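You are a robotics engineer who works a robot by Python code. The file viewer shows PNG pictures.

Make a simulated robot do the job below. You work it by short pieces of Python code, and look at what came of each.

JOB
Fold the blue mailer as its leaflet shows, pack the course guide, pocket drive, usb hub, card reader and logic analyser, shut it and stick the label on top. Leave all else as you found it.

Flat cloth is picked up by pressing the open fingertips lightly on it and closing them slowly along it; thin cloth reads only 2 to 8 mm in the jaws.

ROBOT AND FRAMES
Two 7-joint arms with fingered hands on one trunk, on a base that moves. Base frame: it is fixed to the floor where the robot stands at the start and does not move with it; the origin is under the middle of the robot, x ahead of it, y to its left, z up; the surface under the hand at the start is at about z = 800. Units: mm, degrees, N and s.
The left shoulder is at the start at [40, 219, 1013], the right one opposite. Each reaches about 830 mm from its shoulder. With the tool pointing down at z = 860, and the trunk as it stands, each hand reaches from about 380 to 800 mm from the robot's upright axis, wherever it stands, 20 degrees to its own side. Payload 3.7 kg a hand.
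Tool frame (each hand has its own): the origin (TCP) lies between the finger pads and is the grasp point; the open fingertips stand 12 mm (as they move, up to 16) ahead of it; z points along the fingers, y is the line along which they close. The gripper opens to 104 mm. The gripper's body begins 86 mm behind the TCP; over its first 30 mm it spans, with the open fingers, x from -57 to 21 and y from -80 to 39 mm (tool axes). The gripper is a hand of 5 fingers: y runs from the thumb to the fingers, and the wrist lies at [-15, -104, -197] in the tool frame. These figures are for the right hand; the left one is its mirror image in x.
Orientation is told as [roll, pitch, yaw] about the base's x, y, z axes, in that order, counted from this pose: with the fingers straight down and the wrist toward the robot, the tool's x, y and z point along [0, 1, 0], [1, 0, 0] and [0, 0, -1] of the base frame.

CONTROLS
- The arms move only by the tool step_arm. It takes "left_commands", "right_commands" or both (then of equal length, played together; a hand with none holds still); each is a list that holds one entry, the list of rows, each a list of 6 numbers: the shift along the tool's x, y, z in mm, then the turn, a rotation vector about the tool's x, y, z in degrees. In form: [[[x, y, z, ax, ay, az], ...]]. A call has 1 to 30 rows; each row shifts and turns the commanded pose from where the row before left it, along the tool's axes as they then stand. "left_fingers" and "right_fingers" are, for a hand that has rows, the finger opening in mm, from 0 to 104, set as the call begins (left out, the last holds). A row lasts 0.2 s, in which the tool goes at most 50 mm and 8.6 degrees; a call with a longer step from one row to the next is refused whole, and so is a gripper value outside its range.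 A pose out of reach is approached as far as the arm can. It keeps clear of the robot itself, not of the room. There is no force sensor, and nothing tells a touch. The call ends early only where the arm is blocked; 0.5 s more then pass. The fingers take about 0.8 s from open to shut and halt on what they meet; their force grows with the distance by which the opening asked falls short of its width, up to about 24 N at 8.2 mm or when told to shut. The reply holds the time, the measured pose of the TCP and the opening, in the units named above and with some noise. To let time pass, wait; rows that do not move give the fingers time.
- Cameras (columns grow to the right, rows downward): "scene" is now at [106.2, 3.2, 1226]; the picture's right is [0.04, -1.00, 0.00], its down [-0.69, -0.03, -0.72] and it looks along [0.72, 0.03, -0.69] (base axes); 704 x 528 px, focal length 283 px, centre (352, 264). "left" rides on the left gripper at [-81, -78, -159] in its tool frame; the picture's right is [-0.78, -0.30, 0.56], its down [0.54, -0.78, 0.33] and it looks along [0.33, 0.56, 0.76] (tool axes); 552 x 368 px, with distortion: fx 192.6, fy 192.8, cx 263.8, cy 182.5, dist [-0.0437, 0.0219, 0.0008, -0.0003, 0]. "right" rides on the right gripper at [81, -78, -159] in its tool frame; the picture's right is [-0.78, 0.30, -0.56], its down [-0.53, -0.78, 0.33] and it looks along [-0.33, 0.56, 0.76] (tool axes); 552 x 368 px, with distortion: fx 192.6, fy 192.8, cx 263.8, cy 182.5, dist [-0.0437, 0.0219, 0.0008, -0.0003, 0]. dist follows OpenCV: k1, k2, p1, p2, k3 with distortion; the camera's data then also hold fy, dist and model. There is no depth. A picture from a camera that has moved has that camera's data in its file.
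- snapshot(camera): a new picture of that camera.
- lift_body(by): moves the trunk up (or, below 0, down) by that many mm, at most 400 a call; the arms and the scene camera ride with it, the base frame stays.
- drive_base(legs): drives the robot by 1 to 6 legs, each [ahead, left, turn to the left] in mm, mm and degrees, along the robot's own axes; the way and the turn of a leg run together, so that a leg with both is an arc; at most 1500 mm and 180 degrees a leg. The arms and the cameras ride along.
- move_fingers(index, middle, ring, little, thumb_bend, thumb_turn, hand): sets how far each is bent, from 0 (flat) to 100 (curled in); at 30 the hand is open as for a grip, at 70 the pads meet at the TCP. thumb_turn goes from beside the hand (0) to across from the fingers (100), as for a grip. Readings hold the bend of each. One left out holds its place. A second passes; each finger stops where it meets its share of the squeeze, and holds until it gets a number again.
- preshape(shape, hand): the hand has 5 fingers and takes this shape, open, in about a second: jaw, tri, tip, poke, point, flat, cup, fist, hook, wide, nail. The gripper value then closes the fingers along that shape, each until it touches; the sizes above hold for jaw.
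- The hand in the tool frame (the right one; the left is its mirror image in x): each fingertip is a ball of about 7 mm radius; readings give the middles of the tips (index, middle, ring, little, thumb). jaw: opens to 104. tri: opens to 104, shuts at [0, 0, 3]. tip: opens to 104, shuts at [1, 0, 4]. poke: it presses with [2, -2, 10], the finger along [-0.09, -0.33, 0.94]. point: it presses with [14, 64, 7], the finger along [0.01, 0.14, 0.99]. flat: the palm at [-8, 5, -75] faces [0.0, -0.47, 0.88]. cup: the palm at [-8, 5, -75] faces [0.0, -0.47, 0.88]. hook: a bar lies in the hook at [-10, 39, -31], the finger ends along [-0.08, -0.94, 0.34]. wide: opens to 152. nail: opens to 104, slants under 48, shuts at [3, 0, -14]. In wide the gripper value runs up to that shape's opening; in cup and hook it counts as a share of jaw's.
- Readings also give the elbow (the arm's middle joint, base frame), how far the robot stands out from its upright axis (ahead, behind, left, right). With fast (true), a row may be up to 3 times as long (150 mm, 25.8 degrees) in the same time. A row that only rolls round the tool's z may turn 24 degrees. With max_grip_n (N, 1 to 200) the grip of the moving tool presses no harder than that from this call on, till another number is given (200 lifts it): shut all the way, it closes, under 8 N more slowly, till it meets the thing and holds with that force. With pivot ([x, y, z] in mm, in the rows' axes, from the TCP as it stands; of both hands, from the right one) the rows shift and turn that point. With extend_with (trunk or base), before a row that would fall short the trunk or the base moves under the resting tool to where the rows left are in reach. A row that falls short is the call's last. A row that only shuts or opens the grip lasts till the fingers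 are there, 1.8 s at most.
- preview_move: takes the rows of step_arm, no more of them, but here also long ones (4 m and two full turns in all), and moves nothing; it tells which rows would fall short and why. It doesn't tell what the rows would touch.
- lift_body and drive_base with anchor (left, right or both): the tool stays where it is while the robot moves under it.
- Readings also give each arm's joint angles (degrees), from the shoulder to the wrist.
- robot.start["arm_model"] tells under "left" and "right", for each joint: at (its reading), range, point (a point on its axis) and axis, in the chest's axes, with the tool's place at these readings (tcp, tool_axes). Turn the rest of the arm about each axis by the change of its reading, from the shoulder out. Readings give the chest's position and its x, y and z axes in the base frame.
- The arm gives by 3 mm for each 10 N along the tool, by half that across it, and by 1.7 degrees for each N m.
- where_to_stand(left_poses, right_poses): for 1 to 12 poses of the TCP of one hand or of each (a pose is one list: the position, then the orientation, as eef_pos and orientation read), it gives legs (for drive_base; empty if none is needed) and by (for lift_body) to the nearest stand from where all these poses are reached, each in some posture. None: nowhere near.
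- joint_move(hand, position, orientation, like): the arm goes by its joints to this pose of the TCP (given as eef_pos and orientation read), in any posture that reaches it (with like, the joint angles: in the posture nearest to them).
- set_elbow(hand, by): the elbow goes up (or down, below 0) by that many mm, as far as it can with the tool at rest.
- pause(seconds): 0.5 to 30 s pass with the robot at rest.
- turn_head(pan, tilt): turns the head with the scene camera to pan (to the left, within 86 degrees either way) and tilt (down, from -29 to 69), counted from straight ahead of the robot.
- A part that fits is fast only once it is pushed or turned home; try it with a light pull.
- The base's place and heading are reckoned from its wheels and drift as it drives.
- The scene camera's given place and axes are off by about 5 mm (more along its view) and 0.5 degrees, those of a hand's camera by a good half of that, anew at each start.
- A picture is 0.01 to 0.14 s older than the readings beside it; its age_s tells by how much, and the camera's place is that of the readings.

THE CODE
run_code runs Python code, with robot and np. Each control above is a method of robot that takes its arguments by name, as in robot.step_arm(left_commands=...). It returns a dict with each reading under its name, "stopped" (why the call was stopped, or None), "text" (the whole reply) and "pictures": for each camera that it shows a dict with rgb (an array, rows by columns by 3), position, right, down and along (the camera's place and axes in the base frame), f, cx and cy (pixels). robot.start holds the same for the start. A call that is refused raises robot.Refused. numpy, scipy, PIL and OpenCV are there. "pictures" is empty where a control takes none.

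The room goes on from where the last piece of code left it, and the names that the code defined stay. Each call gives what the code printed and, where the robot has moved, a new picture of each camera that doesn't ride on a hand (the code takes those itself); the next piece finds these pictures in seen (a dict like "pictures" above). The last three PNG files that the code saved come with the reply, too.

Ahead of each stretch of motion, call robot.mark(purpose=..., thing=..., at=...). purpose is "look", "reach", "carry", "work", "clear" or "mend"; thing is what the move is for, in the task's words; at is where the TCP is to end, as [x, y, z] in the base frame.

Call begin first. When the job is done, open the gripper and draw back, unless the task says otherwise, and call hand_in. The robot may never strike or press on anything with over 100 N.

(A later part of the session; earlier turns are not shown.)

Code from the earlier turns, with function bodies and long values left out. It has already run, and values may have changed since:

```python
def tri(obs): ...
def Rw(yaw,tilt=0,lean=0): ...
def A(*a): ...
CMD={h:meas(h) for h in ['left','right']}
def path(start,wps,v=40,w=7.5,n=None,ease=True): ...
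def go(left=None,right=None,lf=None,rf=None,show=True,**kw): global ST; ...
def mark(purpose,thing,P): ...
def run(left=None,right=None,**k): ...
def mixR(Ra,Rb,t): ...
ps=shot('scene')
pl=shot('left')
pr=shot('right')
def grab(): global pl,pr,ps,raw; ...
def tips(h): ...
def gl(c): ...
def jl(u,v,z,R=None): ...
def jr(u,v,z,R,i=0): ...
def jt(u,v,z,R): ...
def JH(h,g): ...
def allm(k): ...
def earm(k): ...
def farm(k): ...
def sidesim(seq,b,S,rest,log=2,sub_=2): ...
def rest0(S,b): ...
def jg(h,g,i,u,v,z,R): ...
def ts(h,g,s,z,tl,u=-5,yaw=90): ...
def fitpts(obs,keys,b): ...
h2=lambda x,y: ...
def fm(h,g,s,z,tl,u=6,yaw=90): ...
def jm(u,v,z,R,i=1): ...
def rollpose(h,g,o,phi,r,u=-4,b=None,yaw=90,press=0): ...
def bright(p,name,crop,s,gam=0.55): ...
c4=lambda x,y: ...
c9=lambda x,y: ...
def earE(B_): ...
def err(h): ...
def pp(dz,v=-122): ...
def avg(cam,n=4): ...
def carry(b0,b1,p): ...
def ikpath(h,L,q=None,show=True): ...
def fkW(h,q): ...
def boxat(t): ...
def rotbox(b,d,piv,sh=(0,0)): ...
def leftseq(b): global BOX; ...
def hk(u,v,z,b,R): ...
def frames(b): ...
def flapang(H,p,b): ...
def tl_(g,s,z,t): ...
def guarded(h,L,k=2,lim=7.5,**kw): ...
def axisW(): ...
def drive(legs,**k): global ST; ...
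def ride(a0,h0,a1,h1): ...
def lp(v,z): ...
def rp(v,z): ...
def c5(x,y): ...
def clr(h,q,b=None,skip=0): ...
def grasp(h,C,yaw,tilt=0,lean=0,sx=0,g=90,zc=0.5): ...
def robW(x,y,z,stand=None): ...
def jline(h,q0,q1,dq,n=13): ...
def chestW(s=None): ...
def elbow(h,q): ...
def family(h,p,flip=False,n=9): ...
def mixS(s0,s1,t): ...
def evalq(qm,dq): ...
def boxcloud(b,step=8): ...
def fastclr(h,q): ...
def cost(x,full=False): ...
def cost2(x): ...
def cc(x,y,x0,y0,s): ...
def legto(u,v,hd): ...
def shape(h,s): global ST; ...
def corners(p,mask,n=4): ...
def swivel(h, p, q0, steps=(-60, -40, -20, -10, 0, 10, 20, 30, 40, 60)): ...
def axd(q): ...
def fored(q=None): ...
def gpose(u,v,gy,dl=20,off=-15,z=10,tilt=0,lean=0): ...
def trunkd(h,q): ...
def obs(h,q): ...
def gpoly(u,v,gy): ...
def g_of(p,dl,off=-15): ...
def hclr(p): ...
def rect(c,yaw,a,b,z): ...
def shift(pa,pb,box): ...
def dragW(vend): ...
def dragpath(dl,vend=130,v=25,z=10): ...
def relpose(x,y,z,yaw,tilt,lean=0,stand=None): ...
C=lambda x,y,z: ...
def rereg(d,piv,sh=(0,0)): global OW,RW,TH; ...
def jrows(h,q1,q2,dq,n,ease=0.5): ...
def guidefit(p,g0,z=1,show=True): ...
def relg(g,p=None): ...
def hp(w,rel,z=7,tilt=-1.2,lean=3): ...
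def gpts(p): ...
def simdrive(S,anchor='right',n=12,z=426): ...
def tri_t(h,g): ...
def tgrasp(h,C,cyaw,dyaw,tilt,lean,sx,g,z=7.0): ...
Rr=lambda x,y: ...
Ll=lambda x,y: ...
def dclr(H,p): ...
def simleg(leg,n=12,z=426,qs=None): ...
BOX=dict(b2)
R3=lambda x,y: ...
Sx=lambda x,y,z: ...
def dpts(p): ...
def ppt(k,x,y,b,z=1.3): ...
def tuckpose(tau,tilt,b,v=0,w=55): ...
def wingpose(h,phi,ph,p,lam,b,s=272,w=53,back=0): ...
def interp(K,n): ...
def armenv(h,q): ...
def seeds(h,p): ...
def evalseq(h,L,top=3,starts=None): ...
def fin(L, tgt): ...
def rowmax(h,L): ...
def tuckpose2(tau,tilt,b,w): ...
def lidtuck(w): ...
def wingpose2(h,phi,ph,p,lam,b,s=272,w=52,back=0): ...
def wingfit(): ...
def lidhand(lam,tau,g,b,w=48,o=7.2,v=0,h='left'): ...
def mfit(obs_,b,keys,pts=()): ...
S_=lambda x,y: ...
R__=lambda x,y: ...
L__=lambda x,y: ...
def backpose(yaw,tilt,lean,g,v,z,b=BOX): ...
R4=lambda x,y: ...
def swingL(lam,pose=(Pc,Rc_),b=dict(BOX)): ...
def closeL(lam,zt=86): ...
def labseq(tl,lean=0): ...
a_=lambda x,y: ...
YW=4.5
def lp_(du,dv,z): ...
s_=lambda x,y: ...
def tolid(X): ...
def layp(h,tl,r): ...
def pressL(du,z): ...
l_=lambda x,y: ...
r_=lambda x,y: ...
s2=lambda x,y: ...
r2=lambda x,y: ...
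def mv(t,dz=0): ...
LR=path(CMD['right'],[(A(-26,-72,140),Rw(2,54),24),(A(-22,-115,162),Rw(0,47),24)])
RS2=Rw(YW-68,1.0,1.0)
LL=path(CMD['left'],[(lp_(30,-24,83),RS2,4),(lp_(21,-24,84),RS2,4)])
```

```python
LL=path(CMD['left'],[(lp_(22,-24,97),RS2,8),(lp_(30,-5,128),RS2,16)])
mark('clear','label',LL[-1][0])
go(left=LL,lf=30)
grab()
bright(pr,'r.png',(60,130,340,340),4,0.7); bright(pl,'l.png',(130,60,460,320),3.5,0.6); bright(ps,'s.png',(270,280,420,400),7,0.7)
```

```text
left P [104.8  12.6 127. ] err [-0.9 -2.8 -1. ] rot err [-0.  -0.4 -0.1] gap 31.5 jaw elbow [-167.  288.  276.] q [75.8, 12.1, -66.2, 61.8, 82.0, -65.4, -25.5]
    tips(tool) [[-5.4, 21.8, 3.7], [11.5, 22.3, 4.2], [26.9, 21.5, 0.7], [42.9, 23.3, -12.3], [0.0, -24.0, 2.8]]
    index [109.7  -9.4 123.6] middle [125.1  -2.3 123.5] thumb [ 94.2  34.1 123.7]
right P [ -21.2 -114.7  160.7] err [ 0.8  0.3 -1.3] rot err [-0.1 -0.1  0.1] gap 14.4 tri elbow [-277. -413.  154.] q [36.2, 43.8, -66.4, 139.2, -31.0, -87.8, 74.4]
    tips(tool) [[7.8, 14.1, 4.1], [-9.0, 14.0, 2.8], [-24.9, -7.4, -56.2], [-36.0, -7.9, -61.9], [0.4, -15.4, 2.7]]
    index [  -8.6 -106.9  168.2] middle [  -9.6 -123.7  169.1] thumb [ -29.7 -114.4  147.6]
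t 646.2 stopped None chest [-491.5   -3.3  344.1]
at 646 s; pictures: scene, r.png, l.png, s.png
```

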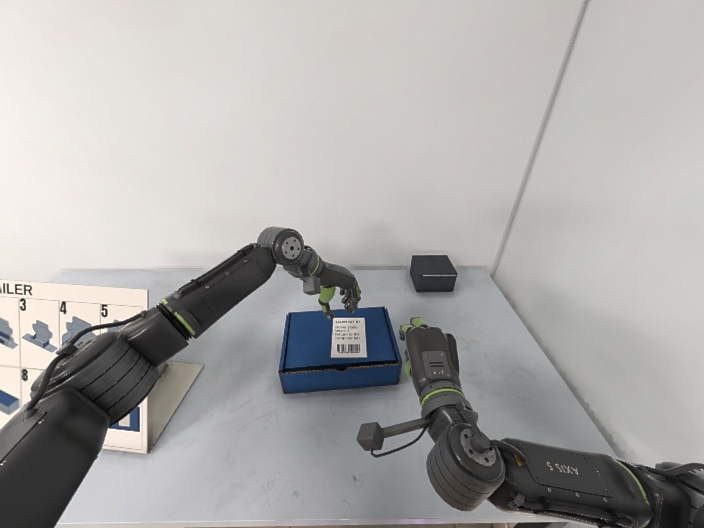

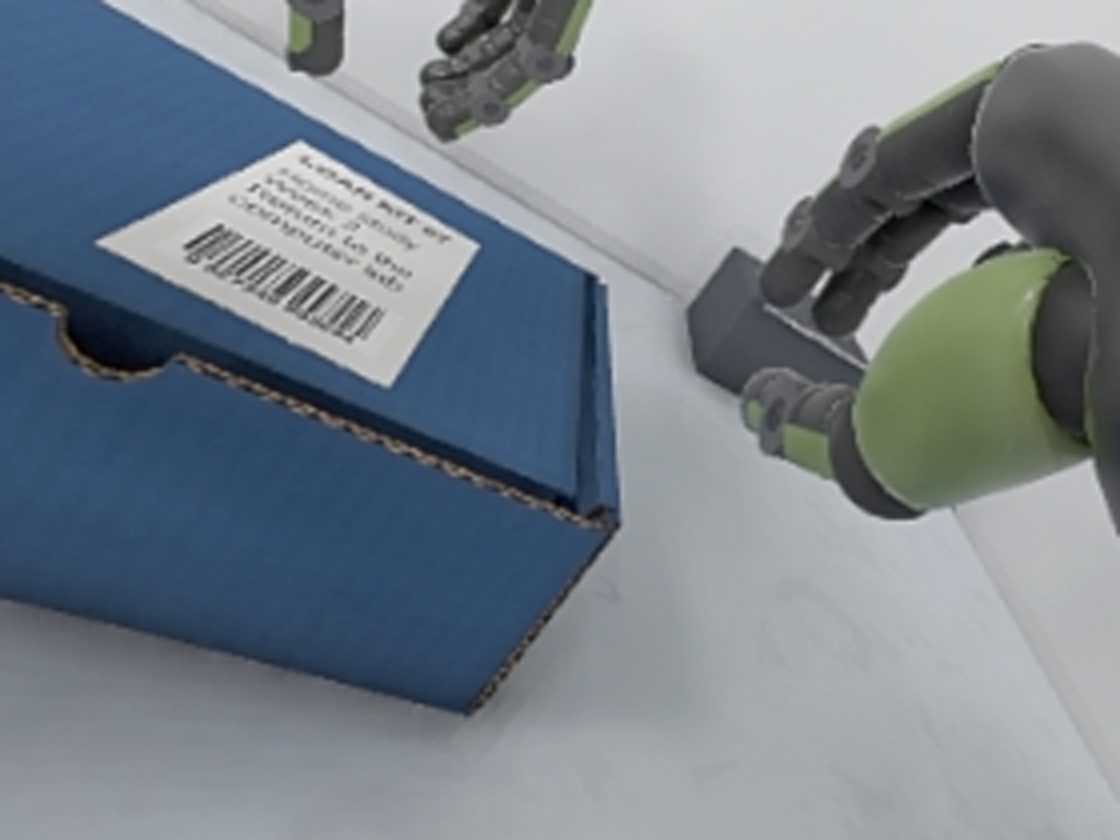

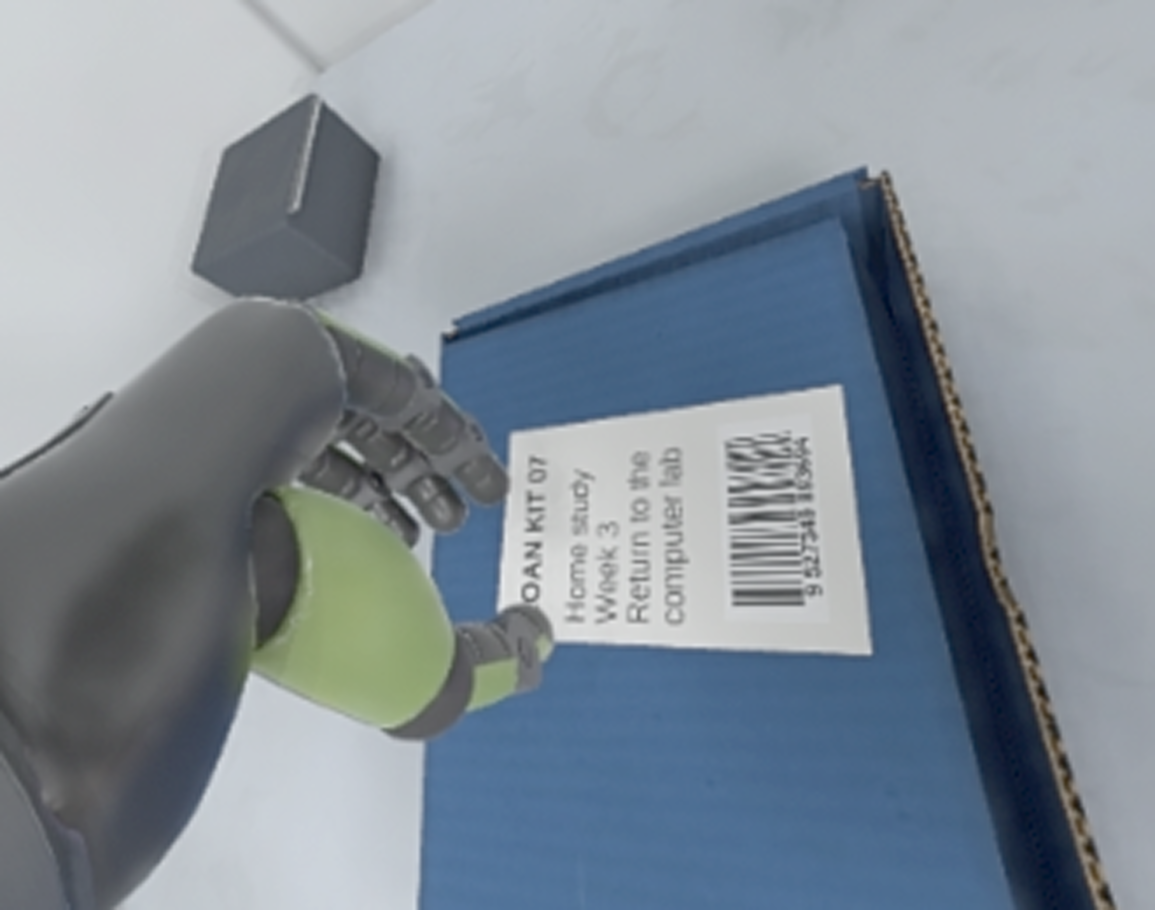

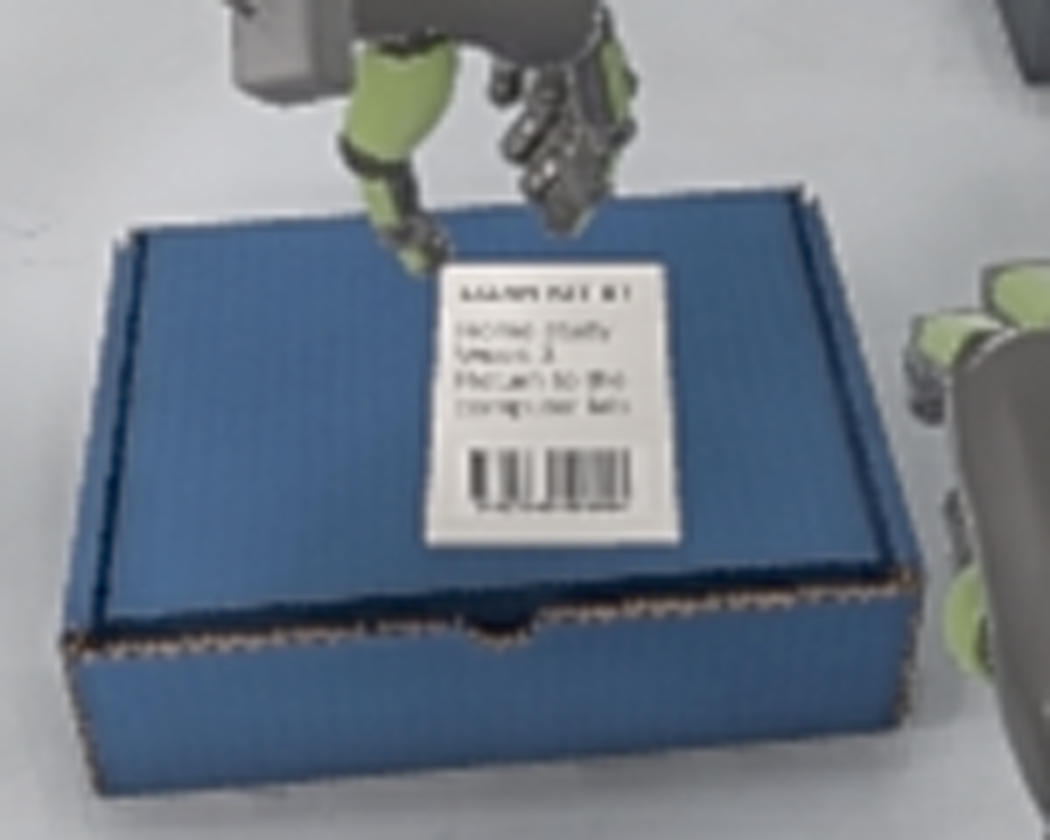

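```python
r_=lambda x,y:(pr,*cc(x,y,60,130,4)); l_=lambda x,y:(pl,*cc(x,y,130,60,3.5)); s_=lambda x,y:(ps,*cc(x,y,270,280,7))
M_={}
for n_,o in dict(lidBR=[r_(585,272),l_(441,342),s_(786,190)],lidFR=[r_(574,498),l_(840,217),s_(876,558)],wallBR=[r_(606,285),l_(454,320),s_(816,198)],FtopR=[r_(617,526),l_(886,174),s_(918,583)],
    lfarR=[r_(481,245),l_(512,433),s_(665,265)],lnearR=[r_(389,388),l_(842,384),s_(680,543)],lnearL=[r_(96,244),l_(872,655),s_(427,545)],lfarL=[r_(302,140),s_(440,265)]).items():
    X,e=tri(o); M_[n_]=tolid(X); print(n_,np.round(tolid(X),1),np.round(e,1))
print('front bottom R',np.round(tolid(tri([r_(470,712),s_(902,725)])[0]),1))
```

```text
lidBR [  87.3 -115.3   79.6] [1.4 1.2 0.2]
lidFR [ -71.8 -114.1   75. ] [0.2 0.4 0.3]
wallBR [  80.4 -124.8   80.9] [0.5 0.2 0.4]
FtopR [ -86.5 -122.3   80.9] [1.8 2.6 0.9]
lfarR [ 51.3 -64.9  80.4] [0.5 1.  1.3]
lnearR [-62.  -55.3  77. ] [0.5 0.4 0.8]
lnearL [-55.5  20.4  76.7] [0.7 0.4 0.5]
lfarL [60.5 11.8 79.5] [0.7 0.7]
front bottom R [ -76.  -128.    -3.9]
at 646 s; pictures: none, as the robot has not moved
```

```python
BOX.update(B=89.5,lid=92,tuck=85); BT=boxcloud(BOX)
eL=(A(-10,150,225),Rw(-35,10)); eR=(A(-25,-140,235),Rw(0,32))
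LL=path(CMD['left'],[(A(70,55,175),mixR(CMD['left'][1],eL[1],.4)),eL],v=36); LR=path(CMD['right'],[eR],n=len(LL))
QL=ikpath('left',LL,show=False); QR=ikpath('right',LR,show=False)
mL=min(armenv('left',q) for q in QL); mR=min(armenv('right',q) for q in QR)
print(mL,mR,np.round(QL[-1]),np.round(QR[-1]),clr('left',QL[-1]),clr('right',QR[-1]))
assert mL>30 and mR>25
mark('clear','mailer',eL[0])
run(left=LL,right=LR,lf=80,rf=80,max_grip_n=200)
ST=robot.pause(seconds=2)
grab()
bright(ps,'s.png',(270,280,420,400),7,0.7); bright(pl,'l.png',(130,60,552,368),2.5,0.7); bright(pr,'r.png',(0,130,340,368),3,0.7)
```

```text
100.23622640353443 65.48784656527073 [ 74.  50. -59. 115.  70. -68.  24.] [  50.   39.  -44.  141.   11. -104.   58.] (139.5, 'oL', 'thumb') (102, 'wallR', 'fore0')
left P [ -8.9 149.5 224.7] err [ 1.1 -0.5 -0.3] rot err [-0.  -0.2 -0.1] gap 78.6 jaw elbow [-272.  462.  298.] q [74.6, 49.6, -59.6, 115.6, 69.9, -67.3, 24.1]
    tips(tool) [[-6.0, 46.7, 4.8], [10.4, 47.3, 4.3], [27.7, 48.2, -0.3], [41.4, 44.0, -14.0], [0.6, -48.1, 3.1]]
    index [ 26.  117.7 228.2] middle [ 35.8 130.8 228.9] thumb [-46.8 176.9 213.1]
right P [ -24.6 -139.7  234.5] err [ 0.4  0.3 -0.5] rot err [-0.  -0.1 -0.1] gap 82.0 tri elbow [-231. -412.  210.] q [51.5, 44.1, -47.9, 144.1, 11.0, -101.9, 63.5]
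    tips(tool) [[8.6, 47.3, 4.2], [-8.4, 47.3, 3.9], [-24.9, -7.4, -56.2], [-36.0, -7.9, -61.9], [0.1, -47.7, 3.4]]
    index [  17.8 -131.2  256.1] middle [  17.6 -148.2  256.3] thumb [ -63.2 -139.5  206.3]
t 648.8 stopped None chest [-489.9   -2.5  345.9]
at 651 s; pictures: scene, s.png, l.png, r.png
```

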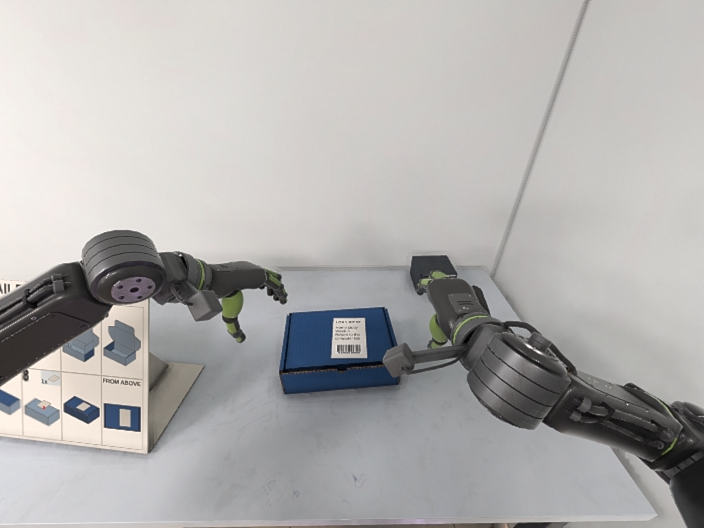

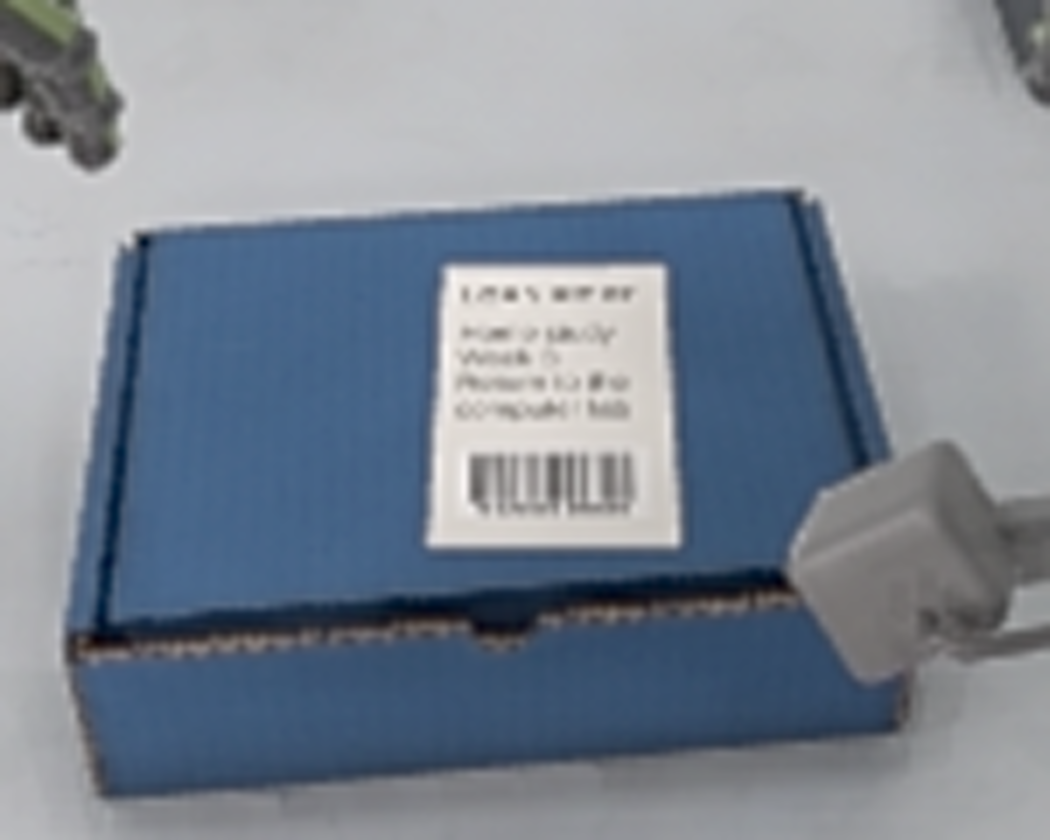

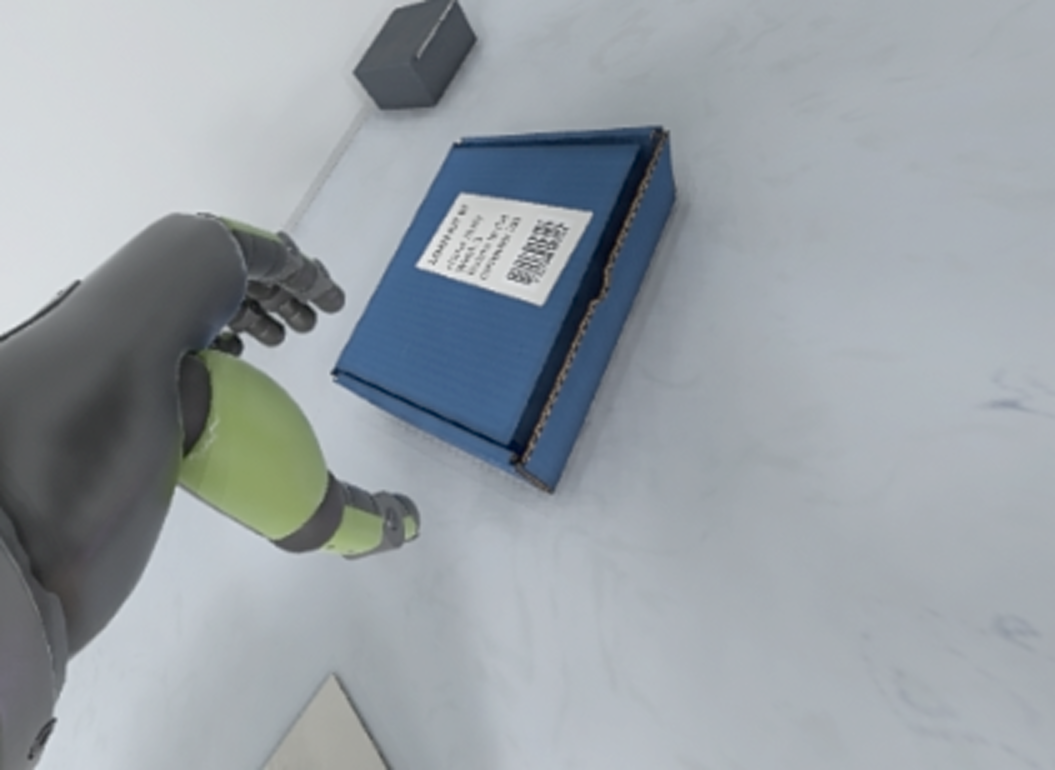

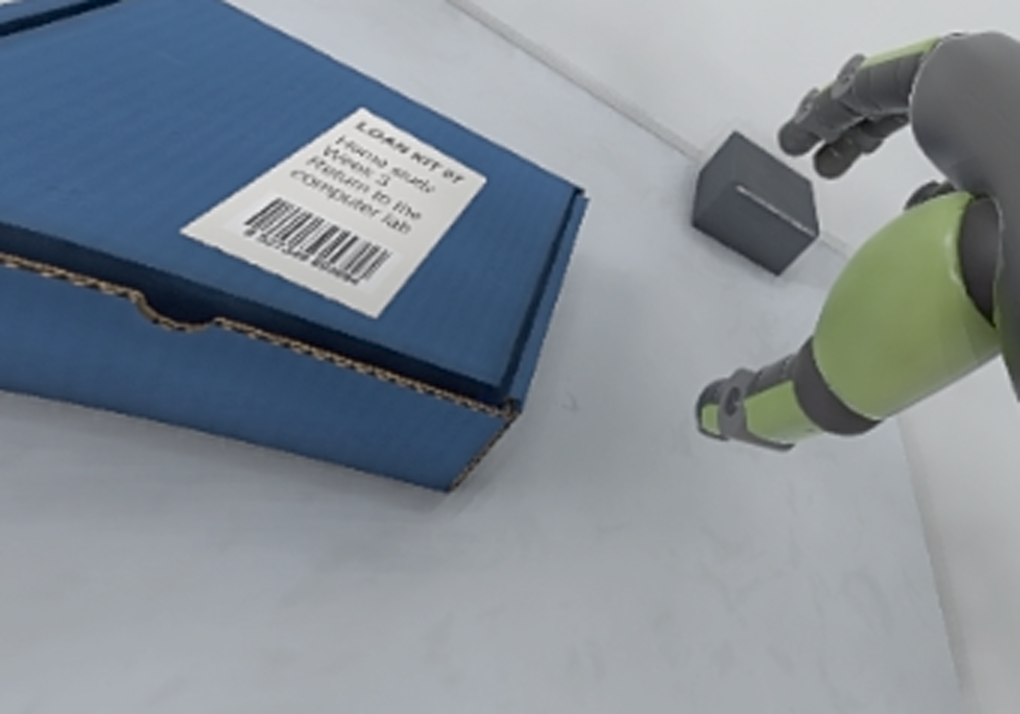

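Request:
hand_in()

```text
Handed in.
```

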